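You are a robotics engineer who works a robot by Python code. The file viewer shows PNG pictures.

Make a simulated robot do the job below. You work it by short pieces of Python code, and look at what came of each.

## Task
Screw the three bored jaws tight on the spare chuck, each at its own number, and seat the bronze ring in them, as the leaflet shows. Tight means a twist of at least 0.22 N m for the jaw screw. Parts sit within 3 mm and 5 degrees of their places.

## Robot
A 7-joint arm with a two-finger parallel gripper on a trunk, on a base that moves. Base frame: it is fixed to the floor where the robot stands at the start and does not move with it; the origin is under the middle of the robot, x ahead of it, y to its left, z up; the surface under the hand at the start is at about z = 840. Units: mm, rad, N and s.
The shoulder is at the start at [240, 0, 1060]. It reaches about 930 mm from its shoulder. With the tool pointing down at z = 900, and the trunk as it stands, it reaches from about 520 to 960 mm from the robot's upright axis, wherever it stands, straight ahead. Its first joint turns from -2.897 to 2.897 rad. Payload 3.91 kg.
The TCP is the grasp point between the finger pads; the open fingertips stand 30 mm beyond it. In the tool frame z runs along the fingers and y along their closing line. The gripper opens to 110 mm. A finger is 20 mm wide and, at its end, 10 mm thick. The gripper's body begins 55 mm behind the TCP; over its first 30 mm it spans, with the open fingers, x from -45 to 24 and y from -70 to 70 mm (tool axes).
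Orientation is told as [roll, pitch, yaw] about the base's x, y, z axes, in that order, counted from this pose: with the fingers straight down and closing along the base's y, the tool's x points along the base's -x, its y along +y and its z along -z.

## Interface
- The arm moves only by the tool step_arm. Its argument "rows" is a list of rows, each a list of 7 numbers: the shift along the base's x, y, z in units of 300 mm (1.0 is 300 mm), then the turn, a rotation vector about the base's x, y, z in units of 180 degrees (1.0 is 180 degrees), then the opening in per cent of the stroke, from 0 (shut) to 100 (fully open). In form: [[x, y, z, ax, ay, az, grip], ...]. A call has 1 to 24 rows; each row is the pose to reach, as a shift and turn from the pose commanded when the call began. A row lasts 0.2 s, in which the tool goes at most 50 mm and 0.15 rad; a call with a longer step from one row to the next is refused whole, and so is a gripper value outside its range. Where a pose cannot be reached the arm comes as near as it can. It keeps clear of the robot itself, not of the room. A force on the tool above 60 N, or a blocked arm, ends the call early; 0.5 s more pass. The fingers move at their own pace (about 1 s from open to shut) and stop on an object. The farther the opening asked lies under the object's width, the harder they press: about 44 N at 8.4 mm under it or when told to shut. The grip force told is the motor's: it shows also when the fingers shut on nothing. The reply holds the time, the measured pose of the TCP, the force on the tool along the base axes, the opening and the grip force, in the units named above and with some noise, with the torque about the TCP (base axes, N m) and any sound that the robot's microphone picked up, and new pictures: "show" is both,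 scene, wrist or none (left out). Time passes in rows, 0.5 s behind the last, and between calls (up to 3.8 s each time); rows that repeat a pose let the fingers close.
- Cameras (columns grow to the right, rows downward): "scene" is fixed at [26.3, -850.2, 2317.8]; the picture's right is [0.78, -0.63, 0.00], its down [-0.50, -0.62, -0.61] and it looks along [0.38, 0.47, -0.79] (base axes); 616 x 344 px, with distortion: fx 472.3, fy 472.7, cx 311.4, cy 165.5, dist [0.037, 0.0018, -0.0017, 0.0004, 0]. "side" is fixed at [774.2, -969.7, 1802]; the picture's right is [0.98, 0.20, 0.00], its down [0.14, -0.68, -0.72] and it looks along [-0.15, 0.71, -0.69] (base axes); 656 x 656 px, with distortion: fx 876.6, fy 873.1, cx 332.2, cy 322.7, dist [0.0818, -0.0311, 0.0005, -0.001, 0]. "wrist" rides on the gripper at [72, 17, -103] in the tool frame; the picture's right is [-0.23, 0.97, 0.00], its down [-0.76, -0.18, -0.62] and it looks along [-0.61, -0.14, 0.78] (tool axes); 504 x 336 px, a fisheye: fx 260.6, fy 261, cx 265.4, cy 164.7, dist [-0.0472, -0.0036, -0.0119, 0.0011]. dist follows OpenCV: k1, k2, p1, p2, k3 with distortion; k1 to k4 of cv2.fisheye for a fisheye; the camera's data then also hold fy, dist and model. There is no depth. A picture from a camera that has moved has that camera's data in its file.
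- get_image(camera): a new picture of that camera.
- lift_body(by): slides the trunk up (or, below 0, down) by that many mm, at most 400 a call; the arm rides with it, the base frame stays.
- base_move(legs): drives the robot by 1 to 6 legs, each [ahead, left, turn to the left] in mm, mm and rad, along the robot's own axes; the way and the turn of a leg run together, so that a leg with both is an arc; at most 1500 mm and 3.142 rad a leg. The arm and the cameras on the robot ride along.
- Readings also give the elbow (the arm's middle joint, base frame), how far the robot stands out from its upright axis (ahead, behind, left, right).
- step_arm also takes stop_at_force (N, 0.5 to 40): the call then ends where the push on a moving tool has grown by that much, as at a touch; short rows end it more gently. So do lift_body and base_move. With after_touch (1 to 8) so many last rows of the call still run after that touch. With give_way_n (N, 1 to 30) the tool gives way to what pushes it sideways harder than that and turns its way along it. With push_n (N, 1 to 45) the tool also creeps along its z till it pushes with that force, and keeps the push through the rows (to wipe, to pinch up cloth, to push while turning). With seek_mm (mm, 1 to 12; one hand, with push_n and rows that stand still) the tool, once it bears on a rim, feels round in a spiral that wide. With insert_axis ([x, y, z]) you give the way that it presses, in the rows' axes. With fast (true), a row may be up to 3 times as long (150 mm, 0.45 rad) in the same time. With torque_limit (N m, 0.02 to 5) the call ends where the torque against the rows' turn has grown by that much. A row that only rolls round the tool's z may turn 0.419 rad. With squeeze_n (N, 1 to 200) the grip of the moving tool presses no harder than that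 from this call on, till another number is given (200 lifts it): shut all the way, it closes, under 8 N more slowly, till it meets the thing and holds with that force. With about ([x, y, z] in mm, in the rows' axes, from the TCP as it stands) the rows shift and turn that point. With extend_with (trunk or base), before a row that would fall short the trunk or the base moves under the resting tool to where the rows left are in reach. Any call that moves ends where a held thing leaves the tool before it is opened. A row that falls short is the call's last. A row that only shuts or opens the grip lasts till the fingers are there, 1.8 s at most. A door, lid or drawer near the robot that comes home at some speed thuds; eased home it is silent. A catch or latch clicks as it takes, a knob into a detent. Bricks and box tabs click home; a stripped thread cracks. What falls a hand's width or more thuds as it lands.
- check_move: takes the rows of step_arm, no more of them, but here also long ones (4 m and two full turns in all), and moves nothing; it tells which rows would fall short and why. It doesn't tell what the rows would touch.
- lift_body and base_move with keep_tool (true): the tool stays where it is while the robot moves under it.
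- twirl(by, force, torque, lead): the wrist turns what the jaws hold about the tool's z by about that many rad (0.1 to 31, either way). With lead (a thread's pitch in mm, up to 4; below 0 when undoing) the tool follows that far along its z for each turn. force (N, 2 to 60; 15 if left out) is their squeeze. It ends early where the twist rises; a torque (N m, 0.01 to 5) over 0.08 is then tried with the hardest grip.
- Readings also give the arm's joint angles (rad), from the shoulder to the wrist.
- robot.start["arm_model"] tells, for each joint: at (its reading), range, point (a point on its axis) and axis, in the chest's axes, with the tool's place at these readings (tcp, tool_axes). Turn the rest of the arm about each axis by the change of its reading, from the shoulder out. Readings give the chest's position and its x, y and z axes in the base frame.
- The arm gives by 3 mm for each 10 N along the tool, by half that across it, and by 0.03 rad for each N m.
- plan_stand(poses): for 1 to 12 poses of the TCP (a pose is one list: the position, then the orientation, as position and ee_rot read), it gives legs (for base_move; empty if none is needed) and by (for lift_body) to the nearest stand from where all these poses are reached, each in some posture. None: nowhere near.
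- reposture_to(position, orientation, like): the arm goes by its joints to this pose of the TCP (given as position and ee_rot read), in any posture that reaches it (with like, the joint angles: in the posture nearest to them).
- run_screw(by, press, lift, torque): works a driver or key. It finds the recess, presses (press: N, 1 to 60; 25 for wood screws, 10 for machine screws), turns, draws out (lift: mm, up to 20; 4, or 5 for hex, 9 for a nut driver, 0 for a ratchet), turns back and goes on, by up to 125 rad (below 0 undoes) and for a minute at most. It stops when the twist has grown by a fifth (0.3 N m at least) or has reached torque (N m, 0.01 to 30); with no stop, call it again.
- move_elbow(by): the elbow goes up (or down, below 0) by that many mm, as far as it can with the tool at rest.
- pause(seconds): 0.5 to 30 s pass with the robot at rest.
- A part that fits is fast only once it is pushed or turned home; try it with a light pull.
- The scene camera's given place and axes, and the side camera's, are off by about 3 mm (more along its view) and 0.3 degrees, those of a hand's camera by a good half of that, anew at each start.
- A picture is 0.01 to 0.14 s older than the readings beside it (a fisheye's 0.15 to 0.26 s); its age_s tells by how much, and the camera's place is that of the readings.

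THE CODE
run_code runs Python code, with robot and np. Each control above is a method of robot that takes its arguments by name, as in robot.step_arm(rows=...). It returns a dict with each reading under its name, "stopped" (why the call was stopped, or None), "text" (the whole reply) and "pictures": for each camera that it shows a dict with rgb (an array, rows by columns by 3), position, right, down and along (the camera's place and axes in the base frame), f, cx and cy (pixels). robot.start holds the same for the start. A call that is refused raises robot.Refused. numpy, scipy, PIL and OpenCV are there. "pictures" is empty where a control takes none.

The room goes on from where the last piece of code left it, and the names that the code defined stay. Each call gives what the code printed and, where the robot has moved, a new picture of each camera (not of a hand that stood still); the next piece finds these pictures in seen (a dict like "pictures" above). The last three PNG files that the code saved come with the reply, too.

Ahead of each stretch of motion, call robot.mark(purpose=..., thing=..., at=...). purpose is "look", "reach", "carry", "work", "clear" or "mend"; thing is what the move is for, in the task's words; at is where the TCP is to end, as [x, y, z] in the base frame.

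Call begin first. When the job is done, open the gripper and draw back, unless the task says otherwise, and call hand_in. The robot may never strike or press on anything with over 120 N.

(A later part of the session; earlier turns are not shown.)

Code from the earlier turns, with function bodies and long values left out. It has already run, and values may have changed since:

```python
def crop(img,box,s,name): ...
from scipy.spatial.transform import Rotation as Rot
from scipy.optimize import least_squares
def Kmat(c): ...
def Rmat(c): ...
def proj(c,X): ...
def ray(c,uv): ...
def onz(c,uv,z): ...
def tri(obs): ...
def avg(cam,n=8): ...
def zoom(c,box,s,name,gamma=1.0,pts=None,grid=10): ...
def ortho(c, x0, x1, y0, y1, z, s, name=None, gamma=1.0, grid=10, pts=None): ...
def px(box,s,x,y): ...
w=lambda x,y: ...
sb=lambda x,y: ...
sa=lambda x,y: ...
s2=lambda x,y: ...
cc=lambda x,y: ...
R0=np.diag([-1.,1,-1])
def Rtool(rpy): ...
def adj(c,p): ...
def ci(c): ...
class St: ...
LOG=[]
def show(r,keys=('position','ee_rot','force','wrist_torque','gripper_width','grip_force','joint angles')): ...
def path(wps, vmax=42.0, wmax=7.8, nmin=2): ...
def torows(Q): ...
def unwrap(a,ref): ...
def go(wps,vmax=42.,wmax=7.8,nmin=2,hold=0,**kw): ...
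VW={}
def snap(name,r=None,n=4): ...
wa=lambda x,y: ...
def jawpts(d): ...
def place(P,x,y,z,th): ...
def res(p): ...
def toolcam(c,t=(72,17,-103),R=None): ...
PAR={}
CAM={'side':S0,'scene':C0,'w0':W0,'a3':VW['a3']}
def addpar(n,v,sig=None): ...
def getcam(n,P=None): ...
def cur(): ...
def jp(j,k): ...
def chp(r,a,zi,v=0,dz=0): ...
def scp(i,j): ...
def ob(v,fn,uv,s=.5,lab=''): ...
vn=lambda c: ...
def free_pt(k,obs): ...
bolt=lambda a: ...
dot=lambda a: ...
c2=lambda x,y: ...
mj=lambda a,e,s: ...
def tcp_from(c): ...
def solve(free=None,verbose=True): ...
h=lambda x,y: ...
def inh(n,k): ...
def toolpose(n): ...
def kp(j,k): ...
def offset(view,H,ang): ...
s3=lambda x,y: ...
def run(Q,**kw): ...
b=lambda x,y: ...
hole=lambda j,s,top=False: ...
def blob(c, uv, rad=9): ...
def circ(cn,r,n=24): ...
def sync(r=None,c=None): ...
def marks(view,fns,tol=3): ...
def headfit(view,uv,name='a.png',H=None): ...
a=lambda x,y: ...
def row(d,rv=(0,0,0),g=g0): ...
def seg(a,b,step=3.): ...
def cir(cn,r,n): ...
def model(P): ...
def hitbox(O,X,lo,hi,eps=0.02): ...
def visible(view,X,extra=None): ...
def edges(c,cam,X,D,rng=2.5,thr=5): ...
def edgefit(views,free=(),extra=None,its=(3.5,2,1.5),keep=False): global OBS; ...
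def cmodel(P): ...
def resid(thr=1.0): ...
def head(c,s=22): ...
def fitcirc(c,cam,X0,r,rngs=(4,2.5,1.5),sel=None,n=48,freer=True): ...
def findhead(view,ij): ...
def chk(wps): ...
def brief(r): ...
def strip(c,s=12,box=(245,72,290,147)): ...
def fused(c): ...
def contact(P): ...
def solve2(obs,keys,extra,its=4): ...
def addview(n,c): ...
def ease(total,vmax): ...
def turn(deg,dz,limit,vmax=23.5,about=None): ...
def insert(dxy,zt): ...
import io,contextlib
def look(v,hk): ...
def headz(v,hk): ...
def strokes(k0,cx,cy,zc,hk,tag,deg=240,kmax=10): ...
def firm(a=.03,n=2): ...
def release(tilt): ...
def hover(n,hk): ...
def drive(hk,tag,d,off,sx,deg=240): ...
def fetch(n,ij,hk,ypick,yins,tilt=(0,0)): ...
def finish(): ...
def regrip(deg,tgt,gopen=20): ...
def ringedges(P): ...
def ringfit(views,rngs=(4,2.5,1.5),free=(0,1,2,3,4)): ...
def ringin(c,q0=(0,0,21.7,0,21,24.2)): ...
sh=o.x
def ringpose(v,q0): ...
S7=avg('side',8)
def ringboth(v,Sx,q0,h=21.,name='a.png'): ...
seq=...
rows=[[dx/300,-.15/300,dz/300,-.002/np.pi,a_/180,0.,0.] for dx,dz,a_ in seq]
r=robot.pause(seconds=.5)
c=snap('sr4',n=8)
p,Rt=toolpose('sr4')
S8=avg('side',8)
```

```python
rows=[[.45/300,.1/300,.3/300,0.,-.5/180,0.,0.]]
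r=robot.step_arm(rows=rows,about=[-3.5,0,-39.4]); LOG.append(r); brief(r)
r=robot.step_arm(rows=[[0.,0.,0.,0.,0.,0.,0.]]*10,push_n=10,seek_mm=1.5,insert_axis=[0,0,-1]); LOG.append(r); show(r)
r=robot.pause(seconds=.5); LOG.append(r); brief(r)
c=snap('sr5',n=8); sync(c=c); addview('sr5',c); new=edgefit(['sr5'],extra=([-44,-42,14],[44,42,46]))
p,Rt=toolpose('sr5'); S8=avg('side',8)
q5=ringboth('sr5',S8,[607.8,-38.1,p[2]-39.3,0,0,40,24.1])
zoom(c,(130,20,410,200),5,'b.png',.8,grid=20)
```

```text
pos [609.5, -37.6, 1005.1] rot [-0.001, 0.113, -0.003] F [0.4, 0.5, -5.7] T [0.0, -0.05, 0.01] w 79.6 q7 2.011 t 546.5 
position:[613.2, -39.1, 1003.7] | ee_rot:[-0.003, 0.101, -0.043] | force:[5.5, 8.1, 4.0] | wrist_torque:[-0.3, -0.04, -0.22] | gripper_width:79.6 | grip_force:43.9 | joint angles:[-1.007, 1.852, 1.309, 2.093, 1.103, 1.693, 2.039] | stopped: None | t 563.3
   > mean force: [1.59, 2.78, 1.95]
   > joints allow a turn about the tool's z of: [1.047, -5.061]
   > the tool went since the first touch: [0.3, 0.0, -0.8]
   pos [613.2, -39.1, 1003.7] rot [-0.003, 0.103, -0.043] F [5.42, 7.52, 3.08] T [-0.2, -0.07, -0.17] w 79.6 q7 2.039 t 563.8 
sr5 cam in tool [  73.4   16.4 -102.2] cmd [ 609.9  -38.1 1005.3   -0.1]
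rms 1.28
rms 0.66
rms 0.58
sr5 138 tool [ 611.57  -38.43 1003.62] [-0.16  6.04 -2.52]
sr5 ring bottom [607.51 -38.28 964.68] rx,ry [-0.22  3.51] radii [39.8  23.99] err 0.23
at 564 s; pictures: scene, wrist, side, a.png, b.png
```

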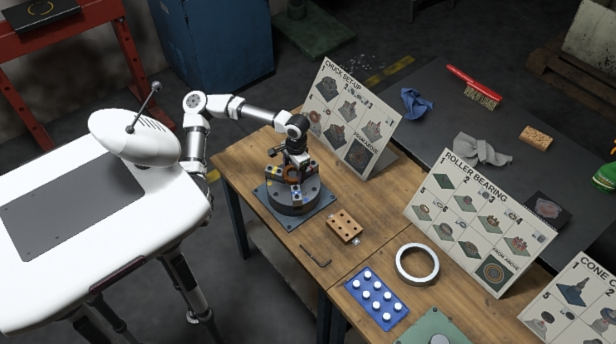

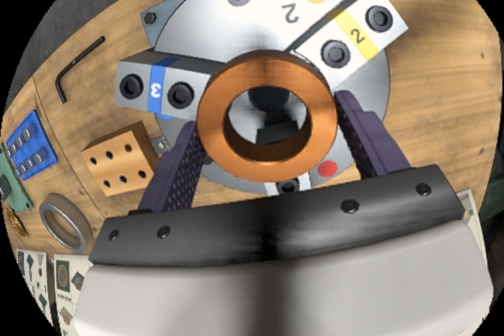

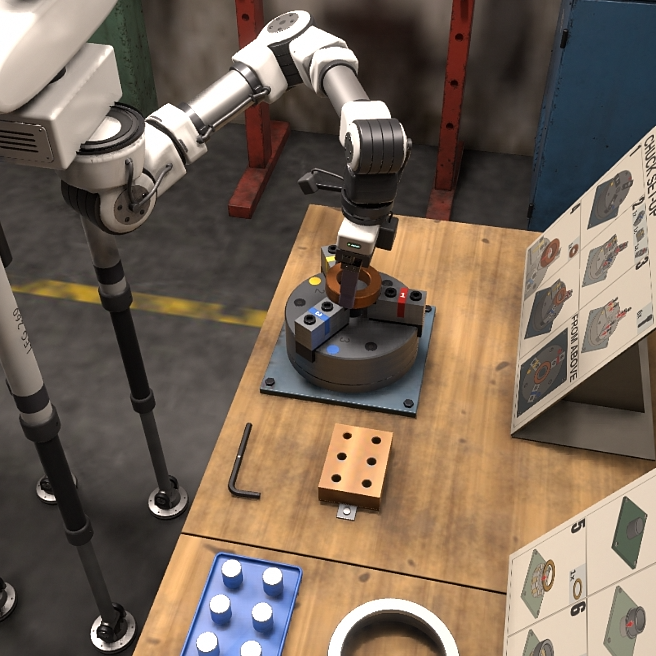

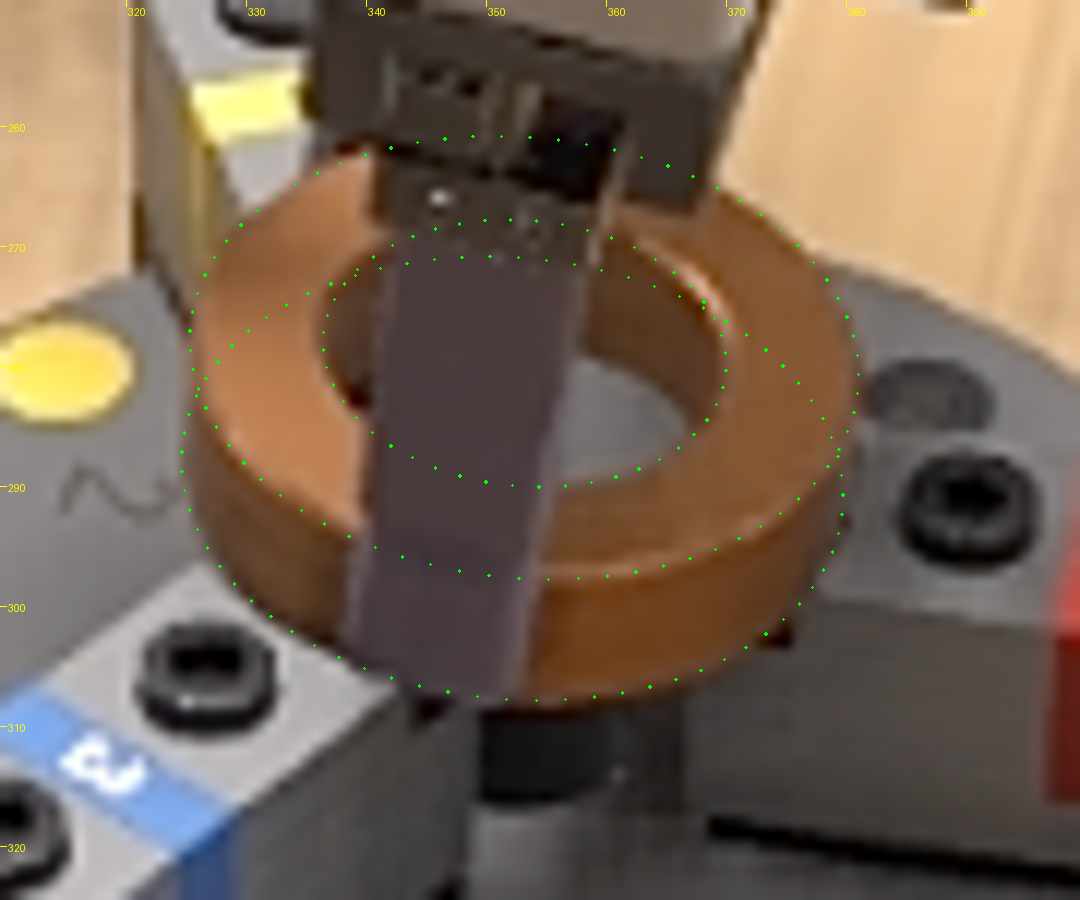

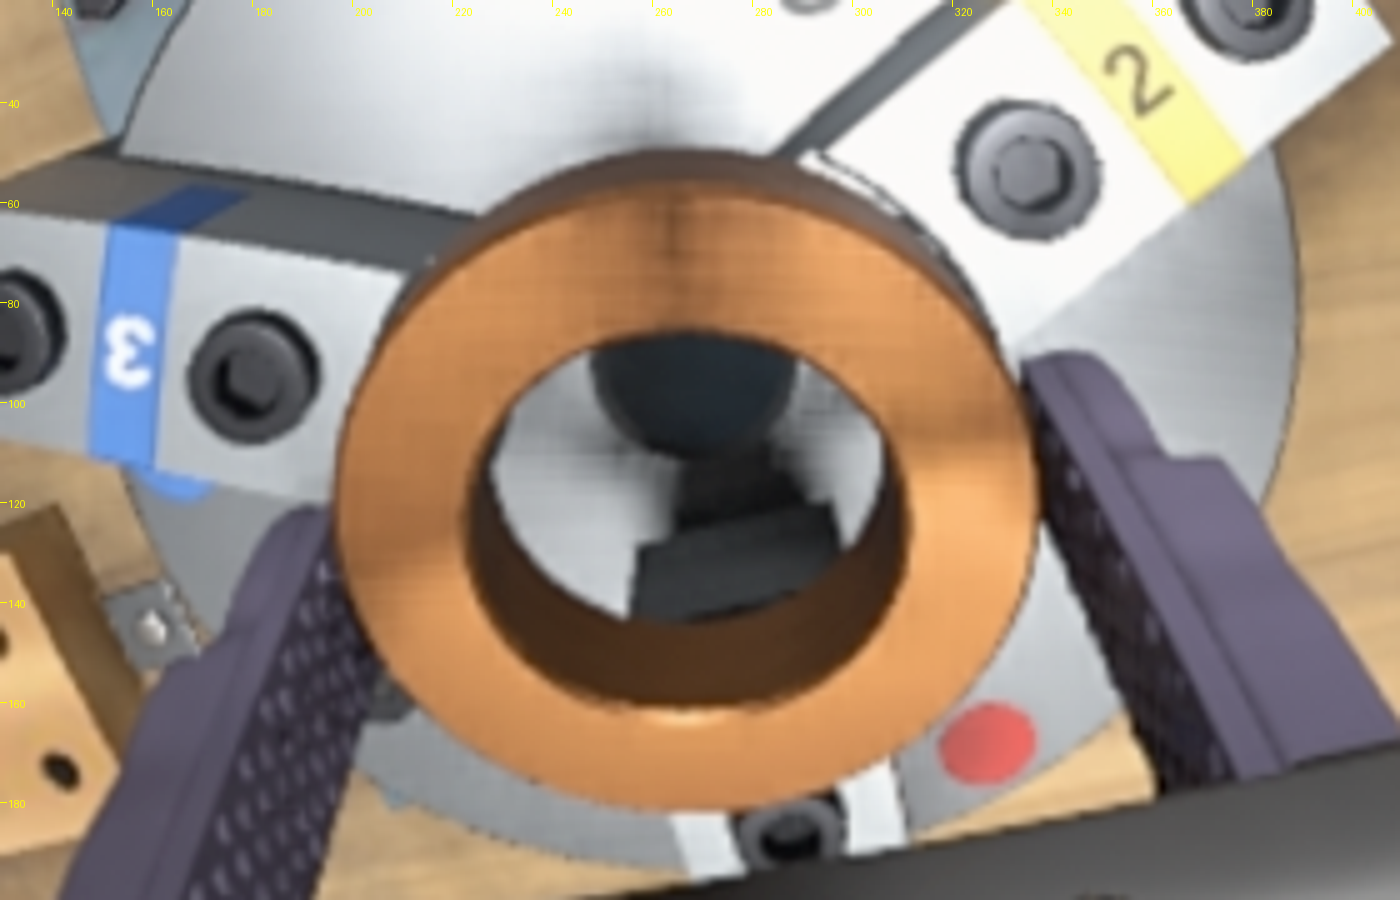

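```python
robot.mark(purpose='mend',thing='bronze ring',at=[609.6,-38.2,1005])
ab=q5[:3]-p; print(ab)
seq=[(.5,1.5,0),(1,3.,.35),(1,3.6,.7),(1,3.6,1),(1,3.6,1)]
rows=[[1.15*f/300,.95*f/300,dz/300,-.2*g_/180,-3.5*g_/180,2.3*g_/180,0.] for f,dz,g_ in seq]
r=robot.step_arm(rows=rows,about=[float(a_) for a_ in ab]); LOG.append(r); show(r)
def ringlook(v):
    r=robot.pause(seconds=.5); LOG.append(r); brief(r)
    with contextlib.redirect_stdout(io.StringIO()):
        c=snap(v,n=8); sync(c=c); addview(v,c); new=edgefit([v],extra=([-44,-42,14],[44,42,46]))
    p,Rt=toolpose(v); print('tool',p.round(2),Rot.from_matrix(Rt@R0).as_euler('xyz',degrees=True).round(2)); S8=avg('side',8)
    q=ringboth(v,S8,[607.8,-38.1,p[2]-39.3,0,0,40,24.1]); zoom(c,(130,20,410,200),5,'b.png',.8,grid=20); return q,p
q6,p=ringlook('sr6')
# where the screwed jaws stand
Kb={k:PAR[k][0].copy() for k in('K1','K2','K3')}
for k in Kb: PAR[k][2]=np.array([3,3,3.])
with contextlib.redirect_stdout(io.StringIO()): edgefit(['hs6','y3','y5','y7','x4','x7','hs5','w5','v5','wA','wB'],['K1','K2','K3'],extra=([-11,-9,18],[10,9,75]),its=(2,1.5))
for k,a_ in(('K1',0),('K2',120),('K3',240)):
    d_=PAR[k][0][:2]-PAR['ch'][0][:2]; u_=np.array([np.cos(np.radians(a_-.1)),np.sin(np.radians(a_-.1))]); print(k,PAR[k][0].round(2),'radial',(d_@u_).round(2),'side',(d_@[-u_[1],u_[0]]).round(2))
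```

```text
[ -4.06227748   0.15290395 -38.94299252]
position:[607.6, -37.9, 1005.4] | ee_rot:[0.005, 0.046, -0.01] | force:[2.3, 4.3, -3.0] | wrist_torque:[0.08, 0.05, -0.05] | gripper_width:79.6 | grip_force:44.0 | joint angles:[-1.031, 1.864, 1.29, 2.136, 1.134, 1.663, 1.99] | stopped: None | t 564.9
   > joints allow a turn about the tool's z of: [1.047, -5.061]
   pos [607.7, -37.9, 1005.4] rot [0.005, 0.046, -0.011] F [1.63, 4.59, -2.32] T [0.09, 0.05, -0.08] w 79.6 q7 1.99 t 565.4 
tool [ 608.34  -38.33 1005.48] [ 0.23  2.64 -0.73]
sr6 ring bottom [606.79 -37.98 965.89] rx,ry [-0.38 -0.05] radii [39.95 24.06] err 0.23
Traceback (most recent call last):
  File "code78", line 17, in <module>
    with contextlib.redirect_stdout(io.StringIO()): edgefit(['hs6','y3','y5','y7','x4','x7','hs5','w5','v5','wA','wB'],['K1','K2','K3'],extra=([-11,-9,18],[10,9,75]),its=(2,1.5))
                                                    ~~~~~~~^^^^^^^^^^^^^^^^^^^^^^^^^^^^^^^^^^^^^^^^^^^^^^^^^^^^^^^^^^^^^^^^^^^^^^^^^^^^^^^^^^^^^^^^^^^^^^^^^^^^^^^^^^^^^^^^^^^^^^^
  File "code36", line 54, in edgefit
    e,good=edges(CAM[v],getcam(v),X,D,rng); good&=visible(v,X,extra)
                 ~~~^^^
KeyError: 'wA'
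at 565 s; pictures: scene, wrist, side, a.png, b.png
```

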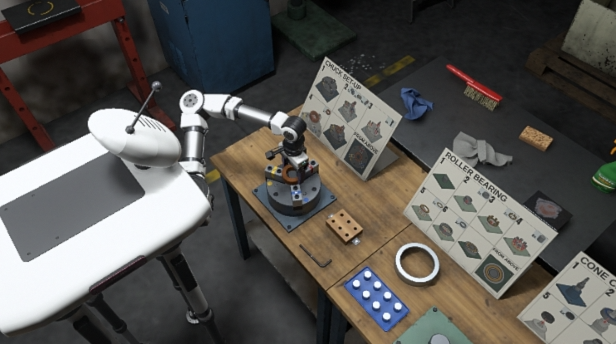

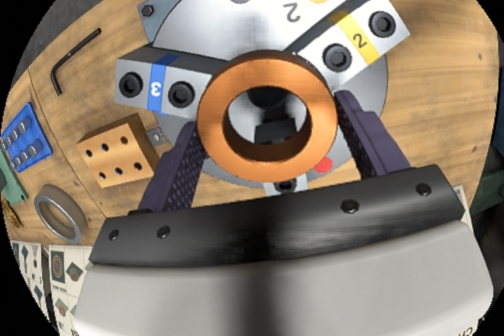

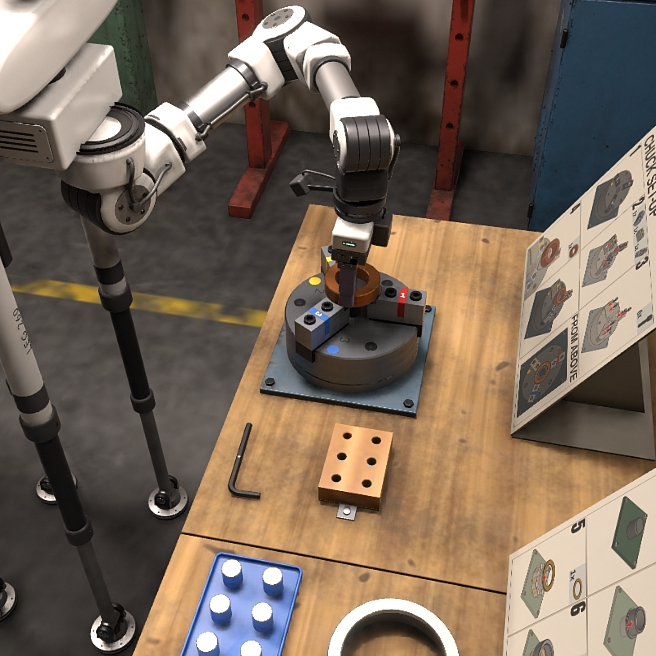

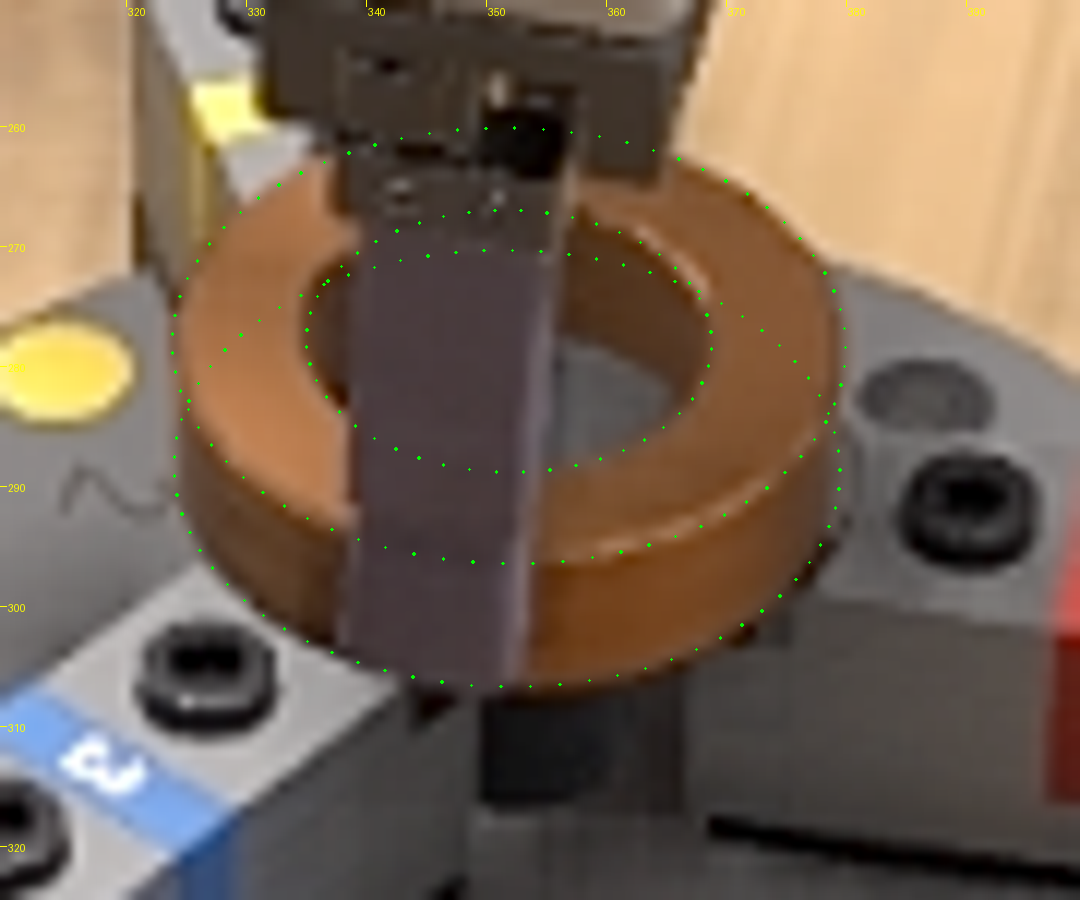

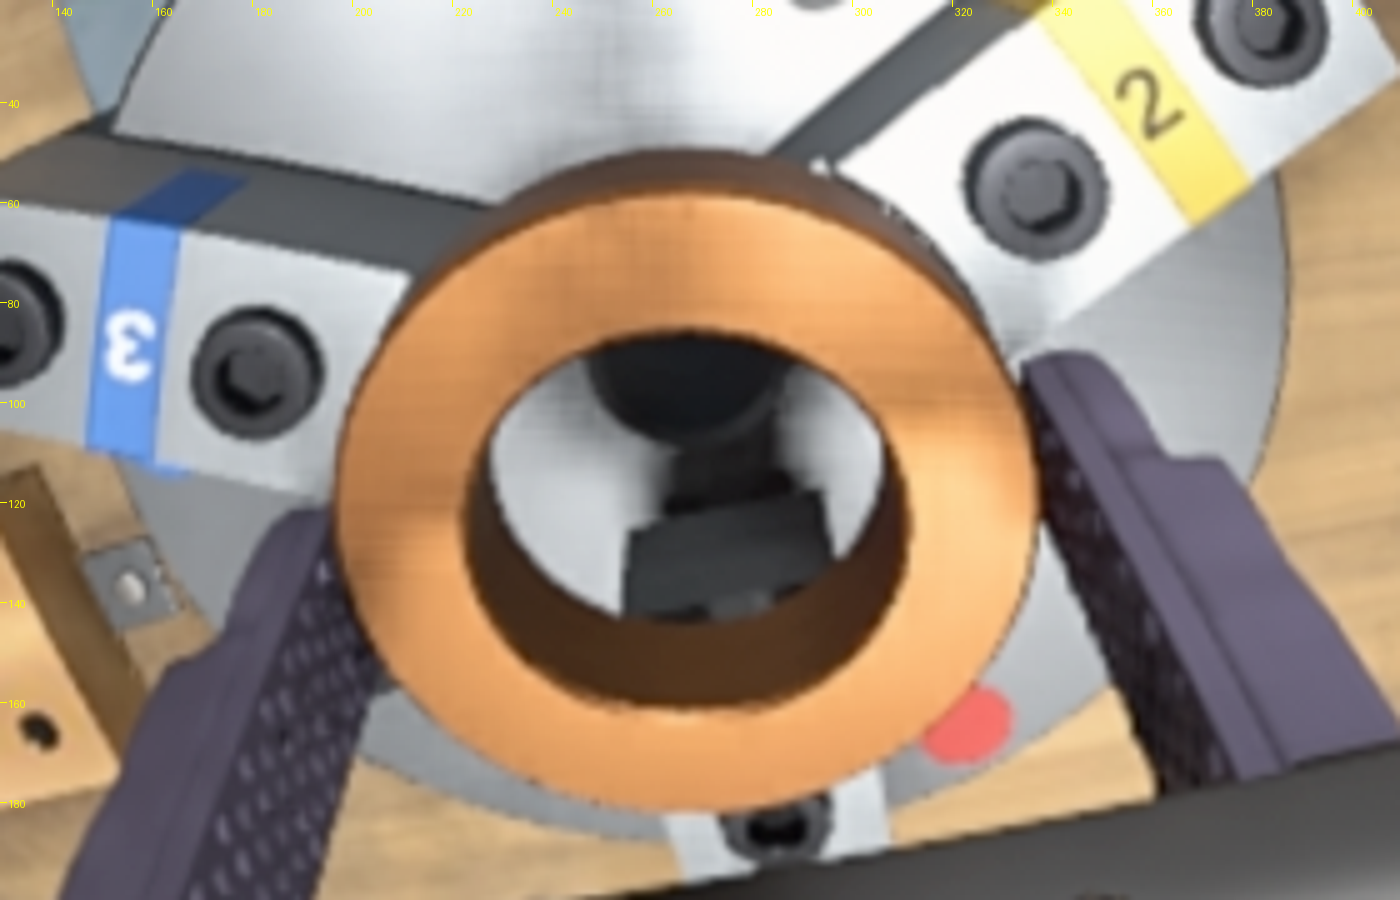

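```python
import inspect
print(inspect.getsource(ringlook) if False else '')
q,p=ringlook('zz1')
r=robot.pause(seconds=1.0)
print(r['text'])
```

```text
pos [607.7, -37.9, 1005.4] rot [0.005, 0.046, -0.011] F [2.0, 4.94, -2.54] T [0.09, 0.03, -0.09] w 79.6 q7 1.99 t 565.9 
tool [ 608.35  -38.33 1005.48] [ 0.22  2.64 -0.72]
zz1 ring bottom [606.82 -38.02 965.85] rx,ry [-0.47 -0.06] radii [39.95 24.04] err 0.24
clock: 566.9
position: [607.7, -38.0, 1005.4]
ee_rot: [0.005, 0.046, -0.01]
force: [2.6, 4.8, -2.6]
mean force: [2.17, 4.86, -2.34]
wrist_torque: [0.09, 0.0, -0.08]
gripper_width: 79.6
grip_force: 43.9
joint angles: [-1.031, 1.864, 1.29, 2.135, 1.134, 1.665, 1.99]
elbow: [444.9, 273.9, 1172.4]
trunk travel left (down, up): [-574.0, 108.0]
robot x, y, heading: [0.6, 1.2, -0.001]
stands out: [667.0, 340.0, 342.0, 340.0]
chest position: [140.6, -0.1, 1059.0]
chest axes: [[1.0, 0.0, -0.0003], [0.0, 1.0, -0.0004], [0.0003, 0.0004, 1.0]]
at 567 s; pictures: scene, wrist, side, a.png, b.png
```

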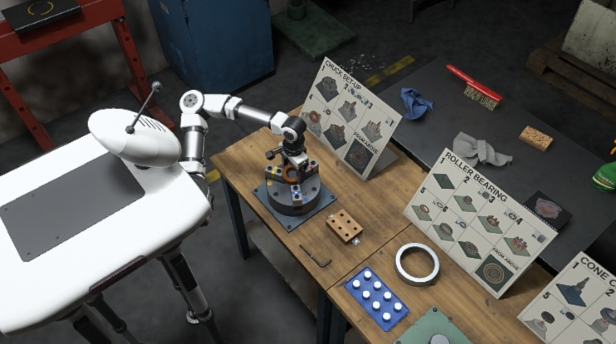

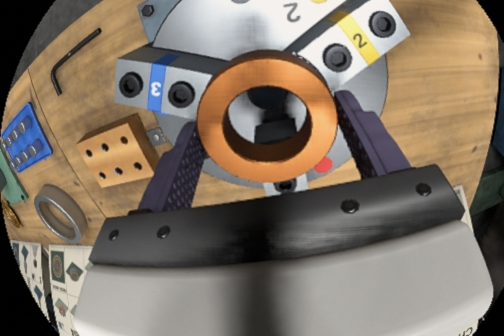

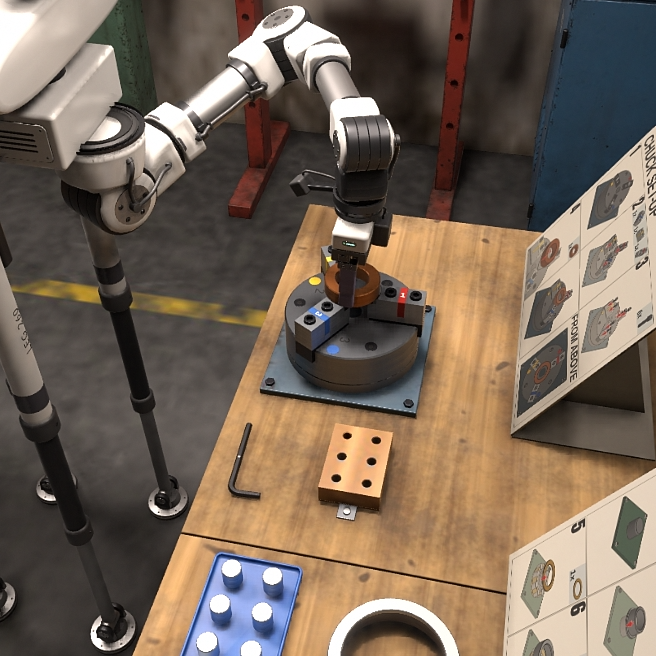

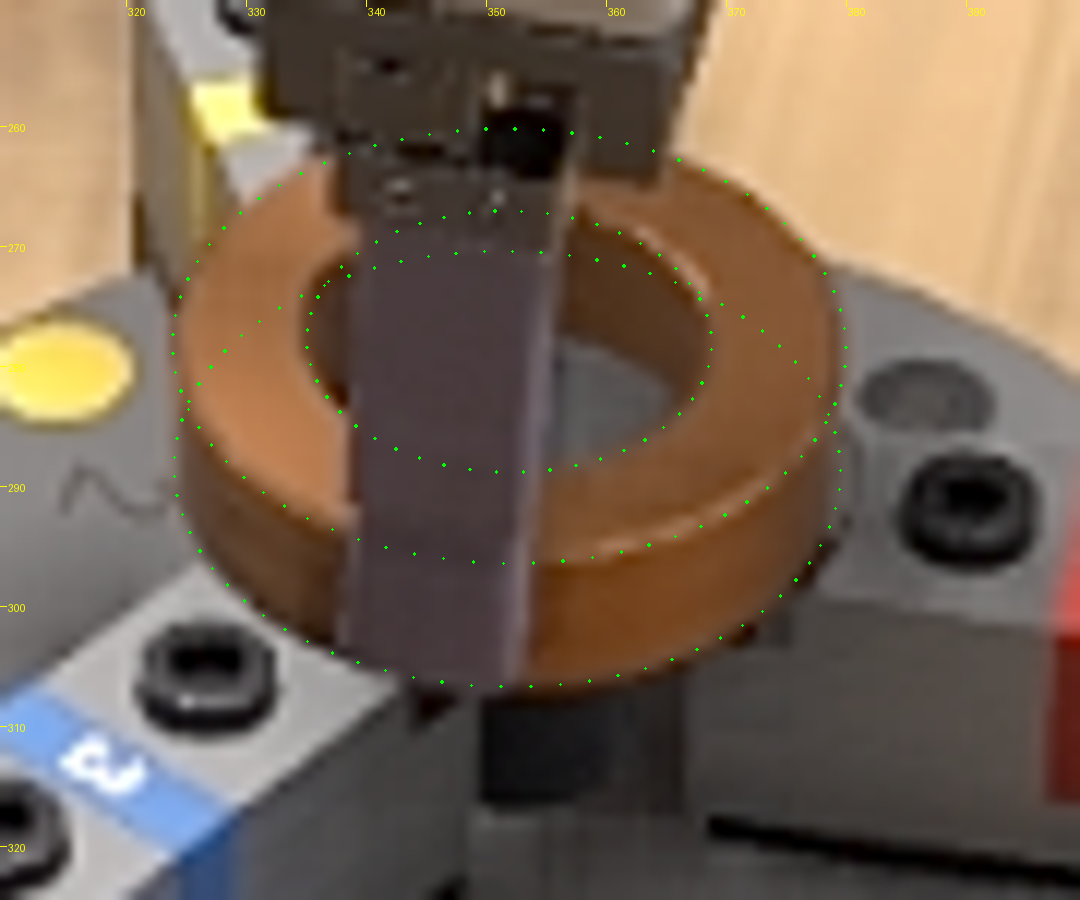

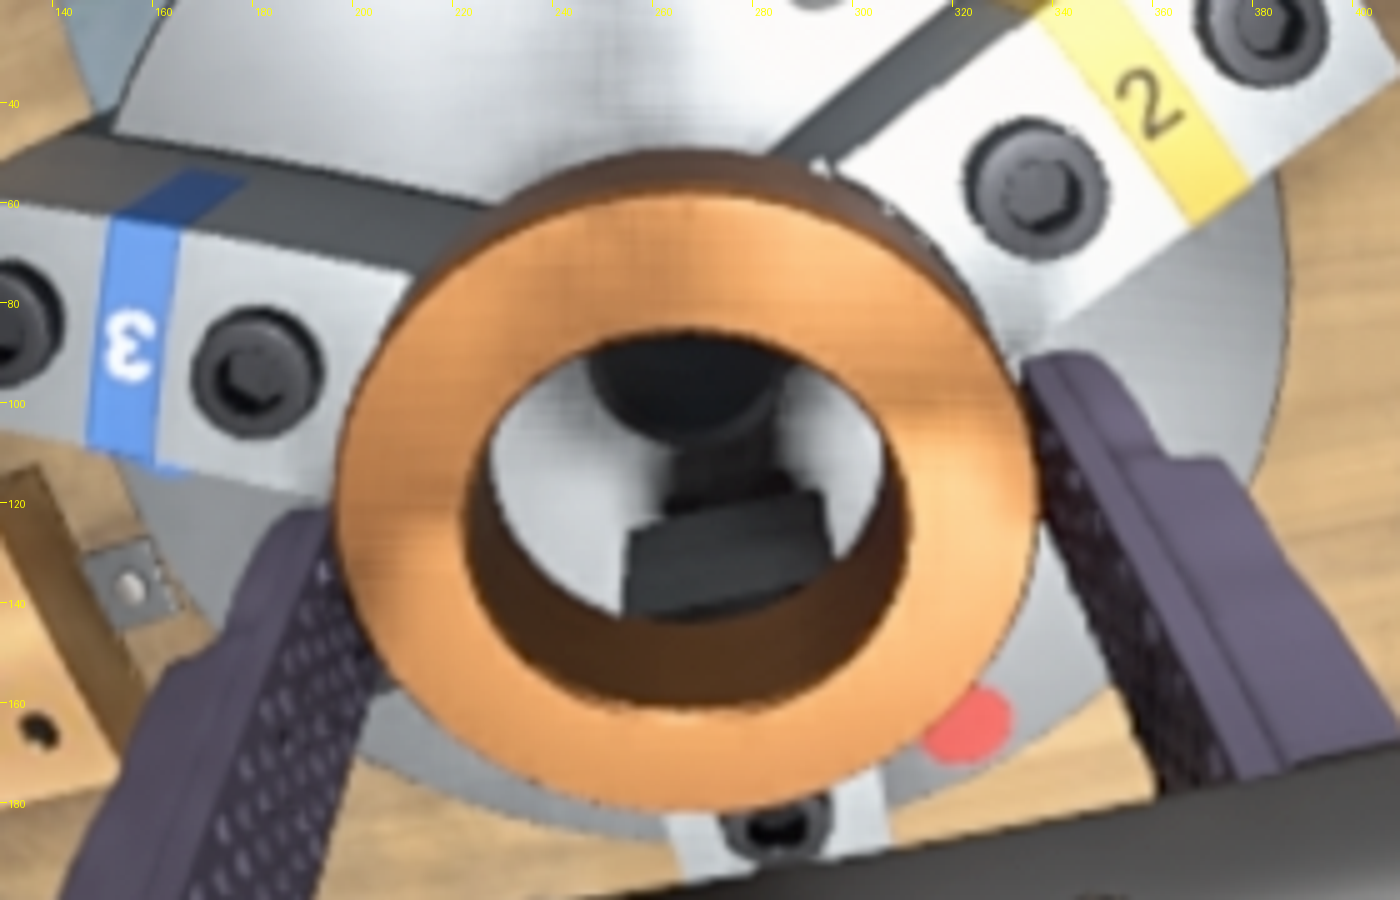

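```python
robot.mark(purpose="work",thing="bronze ring",at=[609.2,-37.4,997.5])
def R_(dx,dy,dz,rz=0,rx=0,ry=0,g=0): return [dx/300,dy/300,dz/300,rx/180,ry/180,rz/180,g]
rows=[R_(0.8,0.5,0,2),R_(1.35,0.8,-0.5,5),R_(1.35,0.8,-1.2,7),R_(1.35,0.8,-1.9,3),R_(1.35,0.8,-2.6,-1),R_(1.35,0.8,-3.3,-5),R_(1.35,0.8,-3.8,-2),R_(1.35,0.8,-4.0,1)]
r=robot.step_arm(rows=rows,about=[-1.55,0.35,-39.6],stop_at_force=18)
print(r['text'])
q,p=ringlook('zz2')
```

```text
clock: 568.9
position: [611.2, -38.3, 1004.3]
ee_rot: [-0.006, 0.047, -0.02]
force: [2.0, 2.1, 2.0]
wrist_torque: [-0.07, 0.08, -0.5]
gripper_width: 79.5
grip_force: 44.0
joint angles: [-1.031, 1.848, 1.29, 2.133, 1.141, 1.663, 2.0]
elbow: [447.0, 278.5, 1167.5]
joints allow a turn about the tool's z of: [1.047, -5.061]
trunk travel left (down, up): [-574.0, 108.0]
robot x, y, heading: [0.6, 1.2, -0.001]
stands out: [669.0, 340.0, 343.0, 340.0]
chest position: [140.4, -0.2, 1059.1]
chest axes: [[1.0, 0.0, 0.0001], [0.0, 1.0, -0.0002], [-0.0001, 0.0002, 1.0]]
   pos [611.3, -38.2, 1004.2] rot [-0.009, 0.046, -0.005] F [1.7, 1.46, 2.44] T [-0.09, 0.1, -0.3] w 79.5 q7 1.99 t 569.4 
tool [ 610.42  -37.97 1003.68] [-0.56  2.68 -0.46]
zz2 ring bottom [607.75 -38.38 964.59] rx,ry [-0.46  1.09] radii [39.82 24.06] err 0.22
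at 569 s; pictures: scene, wrist, side, a.png, b.png
```

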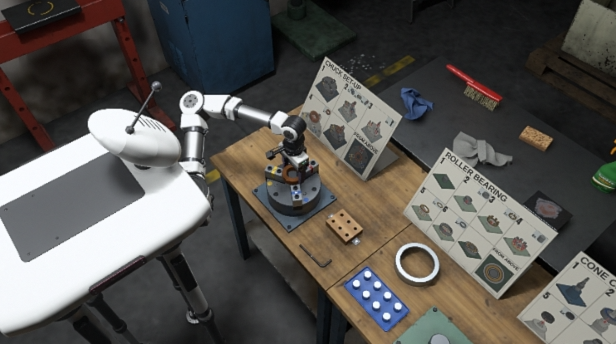

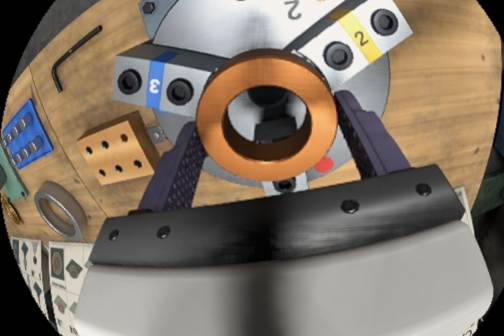

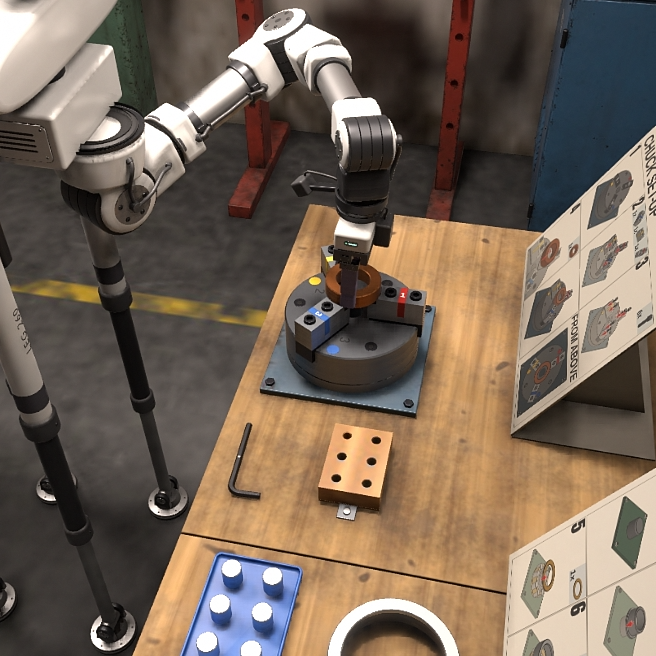

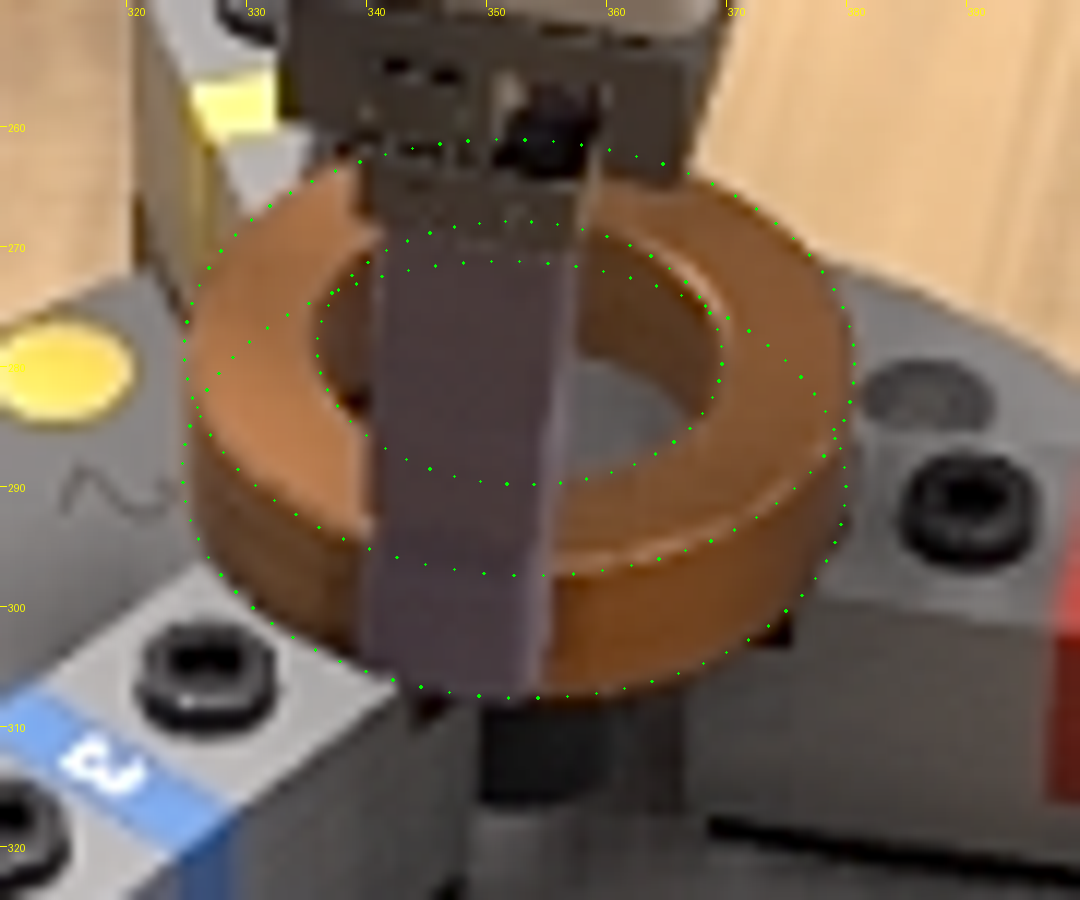

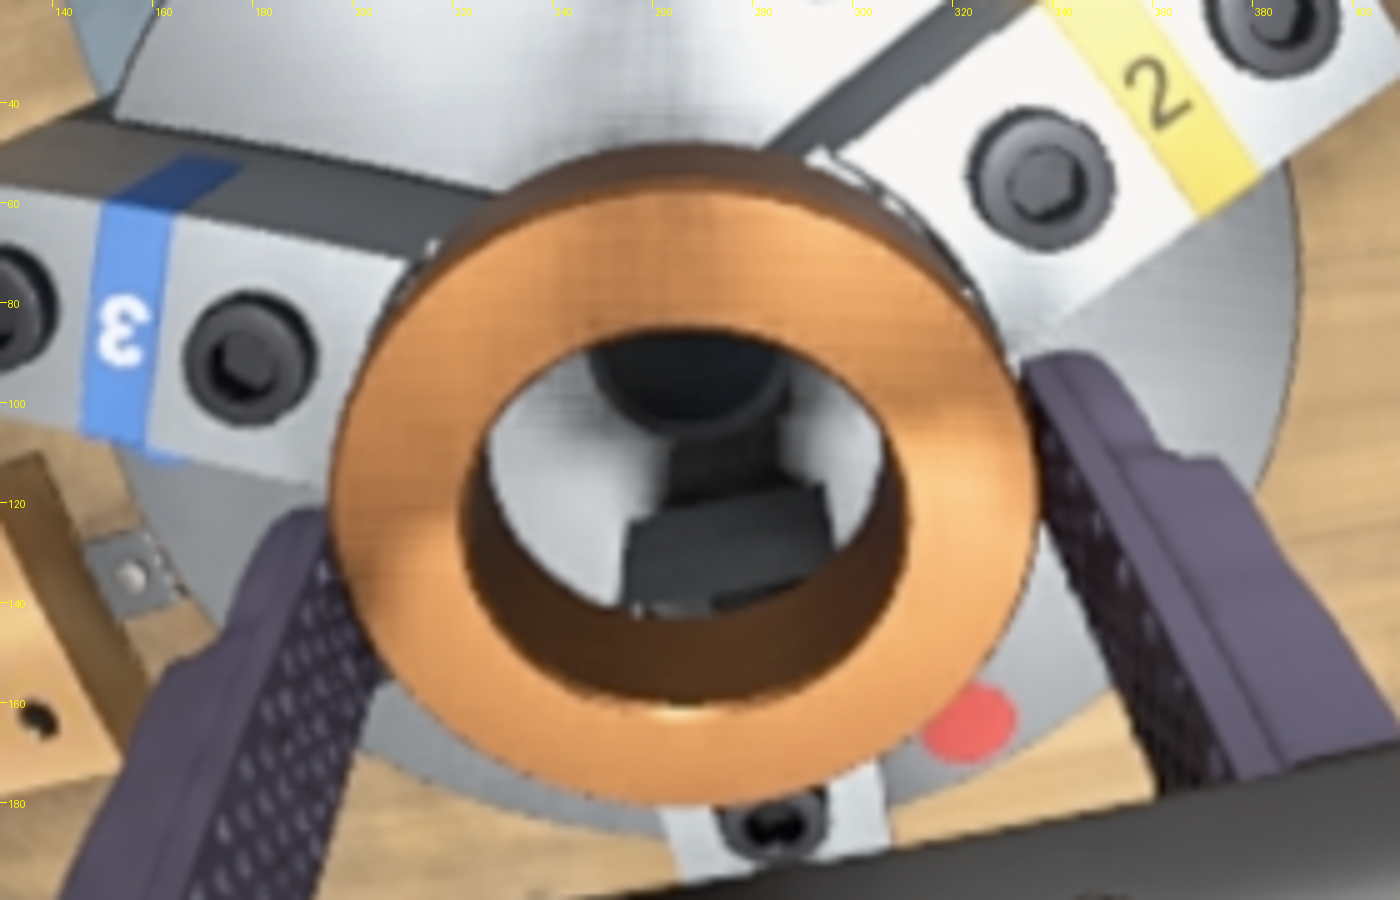

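```python
names=[k for k,v in globals().items() if not k.startswith('_')]
import os
C=cur()
print({k:np.round(v,2).tolist() for k,v in C.items()})
print(list(CAM.keys()))
for k in ['w0','a3','g3','h3','s3','a1','g1','h1','s1','a2','g2','h2','s2','as1','hs1','as2','hs2','as3','hs3','wA','wB','as6','hs6','yend','ar','gr','hr','sr']:
    v=VW[k]
    try: print(k,list(v.keys())[:12] if k=='w0' else '',np.round(v['position'],0))
    except Exception as e: print(k,type(v),e)
print(len(os.listdir('pics')), sorted(os.listdir('pics'))[:20])
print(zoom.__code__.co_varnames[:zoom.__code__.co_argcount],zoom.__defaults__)
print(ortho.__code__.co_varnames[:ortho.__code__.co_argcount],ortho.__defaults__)
```

```text
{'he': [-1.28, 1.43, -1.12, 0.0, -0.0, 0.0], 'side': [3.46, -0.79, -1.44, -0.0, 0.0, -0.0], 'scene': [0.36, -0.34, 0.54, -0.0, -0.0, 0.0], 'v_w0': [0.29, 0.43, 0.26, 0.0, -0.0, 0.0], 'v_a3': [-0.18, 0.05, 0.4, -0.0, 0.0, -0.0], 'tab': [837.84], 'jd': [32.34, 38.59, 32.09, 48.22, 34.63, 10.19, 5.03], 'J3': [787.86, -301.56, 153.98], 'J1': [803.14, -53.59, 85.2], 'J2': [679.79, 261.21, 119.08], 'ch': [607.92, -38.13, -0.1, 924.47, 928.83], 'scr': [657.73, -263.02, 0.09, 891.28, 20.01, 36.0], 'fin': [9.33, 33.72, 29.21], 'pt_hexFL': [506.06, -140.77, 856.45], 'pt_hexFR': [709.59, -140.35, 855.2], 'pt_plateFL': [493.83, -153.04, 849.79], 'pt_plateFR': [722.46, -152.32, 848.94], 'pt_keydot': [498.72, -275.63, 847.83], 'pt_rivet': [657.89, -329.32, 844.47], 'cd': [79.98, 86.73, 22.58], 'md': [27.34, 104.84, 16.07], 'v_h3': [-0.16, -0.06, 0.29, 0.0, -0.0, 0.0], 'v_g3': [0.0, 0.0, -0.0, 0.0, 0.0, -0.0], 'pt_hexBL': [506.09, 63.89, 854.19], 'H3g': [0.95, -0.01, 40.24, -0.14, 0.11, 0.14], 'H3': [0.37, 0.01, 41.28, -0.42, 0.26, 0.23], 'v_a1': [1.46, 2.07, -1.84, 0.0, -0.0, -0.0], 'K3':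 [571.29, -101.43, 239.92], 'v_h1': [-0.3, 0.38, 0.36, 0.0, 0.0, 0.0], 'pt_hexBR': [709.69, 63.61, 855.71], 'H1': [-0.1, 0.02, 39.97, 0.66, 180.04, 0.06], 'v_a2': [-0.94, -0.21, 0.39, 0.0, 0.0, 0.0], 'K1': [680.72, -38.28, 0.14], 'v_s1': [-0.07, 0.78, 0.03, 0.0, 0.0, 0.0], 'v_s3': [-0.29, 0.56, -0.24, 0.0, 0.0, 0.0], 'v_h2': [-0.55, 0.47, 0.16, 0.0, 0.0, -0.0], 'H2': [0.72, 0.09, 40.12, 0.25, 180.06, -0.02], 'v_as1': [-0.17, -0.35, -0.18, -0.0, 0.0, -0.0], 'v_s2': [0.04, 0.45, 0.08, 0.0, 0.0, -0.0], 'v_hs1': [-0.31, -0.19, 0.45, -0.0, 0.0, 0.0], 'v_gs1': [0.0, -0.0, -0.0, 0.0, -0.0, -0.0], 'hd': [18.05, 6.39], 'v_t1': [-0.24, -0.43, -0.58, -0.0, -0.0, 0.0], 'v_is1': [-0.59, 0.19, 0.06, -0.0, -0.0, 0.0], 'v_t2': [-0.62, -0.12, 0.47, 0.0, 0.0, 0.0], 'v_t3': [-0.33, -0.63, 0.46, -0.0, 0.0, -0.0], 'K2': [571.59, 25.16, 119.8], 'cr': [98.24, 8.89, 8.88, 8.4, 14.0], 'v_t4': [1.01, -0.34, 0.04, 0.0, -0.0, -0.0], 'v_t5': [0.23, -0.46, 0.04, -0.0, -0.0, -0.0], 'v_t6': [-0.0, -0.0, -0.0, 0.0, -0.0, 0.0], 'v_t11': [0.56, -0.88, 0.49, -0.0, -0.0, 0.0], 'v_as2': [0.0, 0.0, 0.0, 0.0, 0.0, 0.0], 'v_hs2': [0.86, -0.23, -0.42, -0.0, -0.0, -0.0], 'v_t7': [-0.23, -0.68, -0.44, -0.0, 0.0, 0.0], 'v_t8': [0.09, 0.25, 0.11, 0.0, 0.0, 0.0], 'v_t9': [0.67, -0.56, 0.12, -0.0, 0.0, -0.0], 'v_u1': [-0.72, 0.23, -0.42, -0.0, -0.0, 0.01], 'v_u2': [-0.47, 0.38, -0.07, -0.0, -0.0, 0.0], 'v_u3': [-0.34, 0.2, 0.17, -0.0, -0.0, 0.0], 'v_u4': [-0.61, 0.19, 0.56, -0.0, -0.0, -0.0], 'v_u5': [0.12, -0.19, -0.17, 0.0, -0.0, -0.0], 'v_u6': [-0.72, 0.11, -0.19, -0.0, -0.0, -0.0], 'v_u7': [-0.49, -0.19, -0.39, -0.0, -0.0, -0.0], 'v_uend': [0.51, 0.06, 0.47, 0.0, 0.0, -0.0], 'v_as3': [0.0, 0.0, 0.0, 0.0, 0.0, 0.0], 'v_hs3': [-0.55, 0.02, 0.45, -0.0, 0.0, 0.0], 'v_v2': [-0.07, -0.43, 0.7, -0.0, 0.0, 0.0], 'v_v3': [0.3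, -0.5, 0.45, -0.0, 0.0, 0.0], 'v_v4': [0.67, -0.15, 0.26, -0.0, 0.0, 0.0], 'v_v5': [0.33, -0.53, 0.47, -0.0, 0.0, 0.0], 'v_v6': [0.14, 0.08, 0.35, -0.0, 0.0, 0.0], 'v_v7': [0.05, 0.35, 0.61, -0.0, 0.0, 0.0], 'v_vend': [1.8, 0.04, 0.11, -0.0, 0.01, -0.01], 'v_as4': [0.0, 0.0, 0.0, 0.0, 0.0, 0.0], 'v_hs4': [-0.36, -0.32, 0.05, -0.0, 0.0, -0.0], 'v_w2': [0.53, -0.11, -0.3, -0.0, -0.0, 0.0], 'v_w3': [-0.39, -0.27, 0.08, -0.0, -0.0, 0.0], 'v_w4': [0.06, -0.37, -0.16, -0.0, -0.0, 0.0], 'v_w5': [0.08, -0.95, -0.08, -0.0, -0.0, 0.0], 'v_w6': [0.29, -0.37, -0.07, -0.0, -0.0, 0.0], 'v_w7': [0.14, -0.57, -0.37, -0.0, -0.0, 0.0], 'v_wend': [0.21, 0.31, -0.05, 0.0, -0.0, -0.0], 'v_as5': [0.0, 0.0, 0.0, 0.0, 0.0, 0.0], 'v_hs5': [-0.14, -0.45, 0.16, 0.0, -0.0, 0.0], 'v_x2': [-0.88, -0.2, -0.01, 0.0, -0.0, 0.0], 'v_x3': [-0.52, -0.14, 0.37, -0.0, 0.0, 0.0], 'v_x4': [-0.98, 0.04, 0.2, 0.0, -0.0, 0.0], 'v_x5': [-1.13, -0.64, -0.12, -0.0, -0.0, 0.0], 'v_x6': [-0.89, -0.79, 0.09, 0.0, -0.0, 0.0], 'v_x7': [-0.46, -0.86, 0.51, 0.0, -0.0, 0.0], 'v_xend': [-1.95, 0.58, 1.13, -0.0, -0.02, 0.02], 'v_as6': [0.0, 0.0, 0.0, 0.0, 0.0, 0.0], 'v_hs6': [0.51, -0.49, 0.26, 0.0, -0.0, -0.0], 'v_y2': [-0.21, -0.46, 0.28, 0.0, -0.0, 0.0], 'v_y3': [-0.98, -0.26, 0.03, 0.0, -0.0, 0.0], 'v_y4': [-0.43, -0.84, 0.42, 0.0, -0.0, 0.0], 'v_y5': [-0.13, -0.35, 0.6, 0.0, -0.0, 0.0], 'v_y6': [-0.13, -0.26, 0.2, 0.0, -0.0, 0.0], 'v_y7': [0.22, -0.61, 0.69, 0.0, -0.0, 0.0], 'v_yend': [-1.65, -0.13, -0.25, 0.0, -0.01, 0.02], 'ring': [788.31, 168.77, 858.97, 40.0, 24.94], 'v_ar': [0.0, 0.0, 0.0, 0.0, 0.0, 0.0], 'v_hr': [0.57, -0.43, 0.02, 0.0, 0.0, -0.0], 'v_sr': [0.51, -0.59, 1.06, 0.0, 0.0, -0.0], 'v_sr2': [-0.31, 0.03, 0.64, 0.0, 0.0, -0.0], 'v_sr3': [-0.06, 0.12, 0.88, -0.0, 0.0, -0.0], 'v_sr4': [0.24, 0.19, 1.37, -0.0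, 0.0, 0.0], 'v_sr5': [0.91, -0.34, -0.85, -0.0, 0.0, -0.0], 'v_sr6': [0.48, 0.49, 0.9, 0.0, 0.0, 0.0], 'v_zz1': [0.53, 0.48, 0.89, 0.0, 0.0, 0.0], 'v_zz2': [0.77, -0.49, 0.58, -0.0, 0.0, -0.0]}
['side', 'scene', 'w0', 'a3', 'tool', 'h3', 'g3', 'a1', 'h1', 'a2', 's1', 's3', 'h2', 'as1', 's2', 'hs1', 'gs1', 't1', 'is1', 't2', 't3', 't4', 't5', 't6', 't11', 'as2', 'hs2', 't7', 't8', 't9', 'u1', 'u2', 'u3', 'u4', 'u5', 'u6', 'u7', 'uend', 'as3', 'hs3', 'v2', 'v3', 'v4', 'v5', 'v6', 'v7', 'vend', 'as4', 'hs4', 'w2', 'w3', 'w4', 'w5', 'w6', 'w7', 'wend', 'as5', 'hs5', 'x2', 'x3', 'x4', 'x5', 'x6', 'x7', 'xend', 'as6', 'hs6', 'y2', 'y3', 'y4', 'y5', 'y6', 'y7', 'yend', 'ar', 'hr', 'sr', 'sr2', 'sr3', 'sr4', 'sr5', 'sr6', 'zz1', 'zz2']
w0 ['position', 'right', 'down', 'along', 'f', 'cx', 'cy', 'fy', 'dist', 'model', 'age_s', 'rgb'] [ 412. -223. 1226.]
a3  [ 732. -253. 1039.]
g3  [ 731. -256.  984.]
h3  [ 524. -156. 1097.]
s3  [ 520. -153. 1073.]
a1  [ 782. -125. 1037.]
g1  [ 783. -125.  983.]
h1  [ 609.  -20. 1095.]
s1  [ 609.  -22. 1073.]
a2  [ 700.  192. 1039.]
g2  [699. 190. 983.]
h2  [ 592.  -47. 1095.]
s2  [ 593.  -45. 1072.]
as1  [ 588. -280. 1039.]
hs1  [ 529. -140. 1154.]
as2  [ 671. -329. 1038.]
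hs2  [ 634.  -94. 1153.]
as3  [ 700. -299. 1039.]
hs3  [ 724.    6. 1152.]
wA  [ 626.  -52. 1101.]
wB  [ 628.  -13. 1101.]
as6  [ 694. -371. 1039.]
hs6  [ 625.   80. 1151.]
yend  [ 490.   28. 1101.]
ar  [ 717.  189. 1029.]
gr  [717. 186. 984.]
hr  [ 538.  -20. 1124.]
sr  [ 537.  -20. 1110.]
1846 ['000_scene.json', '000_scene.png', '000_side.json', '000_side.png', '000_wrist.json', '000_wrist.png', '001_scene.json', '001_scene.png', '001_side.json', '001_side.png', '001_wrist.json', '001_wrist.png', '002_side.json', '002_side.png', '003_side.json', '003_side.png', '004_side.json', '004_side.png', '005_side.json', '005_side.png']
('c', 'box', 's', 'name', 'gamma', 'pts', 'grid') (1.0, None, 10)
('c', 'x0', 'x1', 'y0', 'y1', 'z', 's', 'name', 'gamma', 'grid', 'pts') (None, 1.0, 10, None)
at 569 s; pictures: none, as the robot has not moved
```

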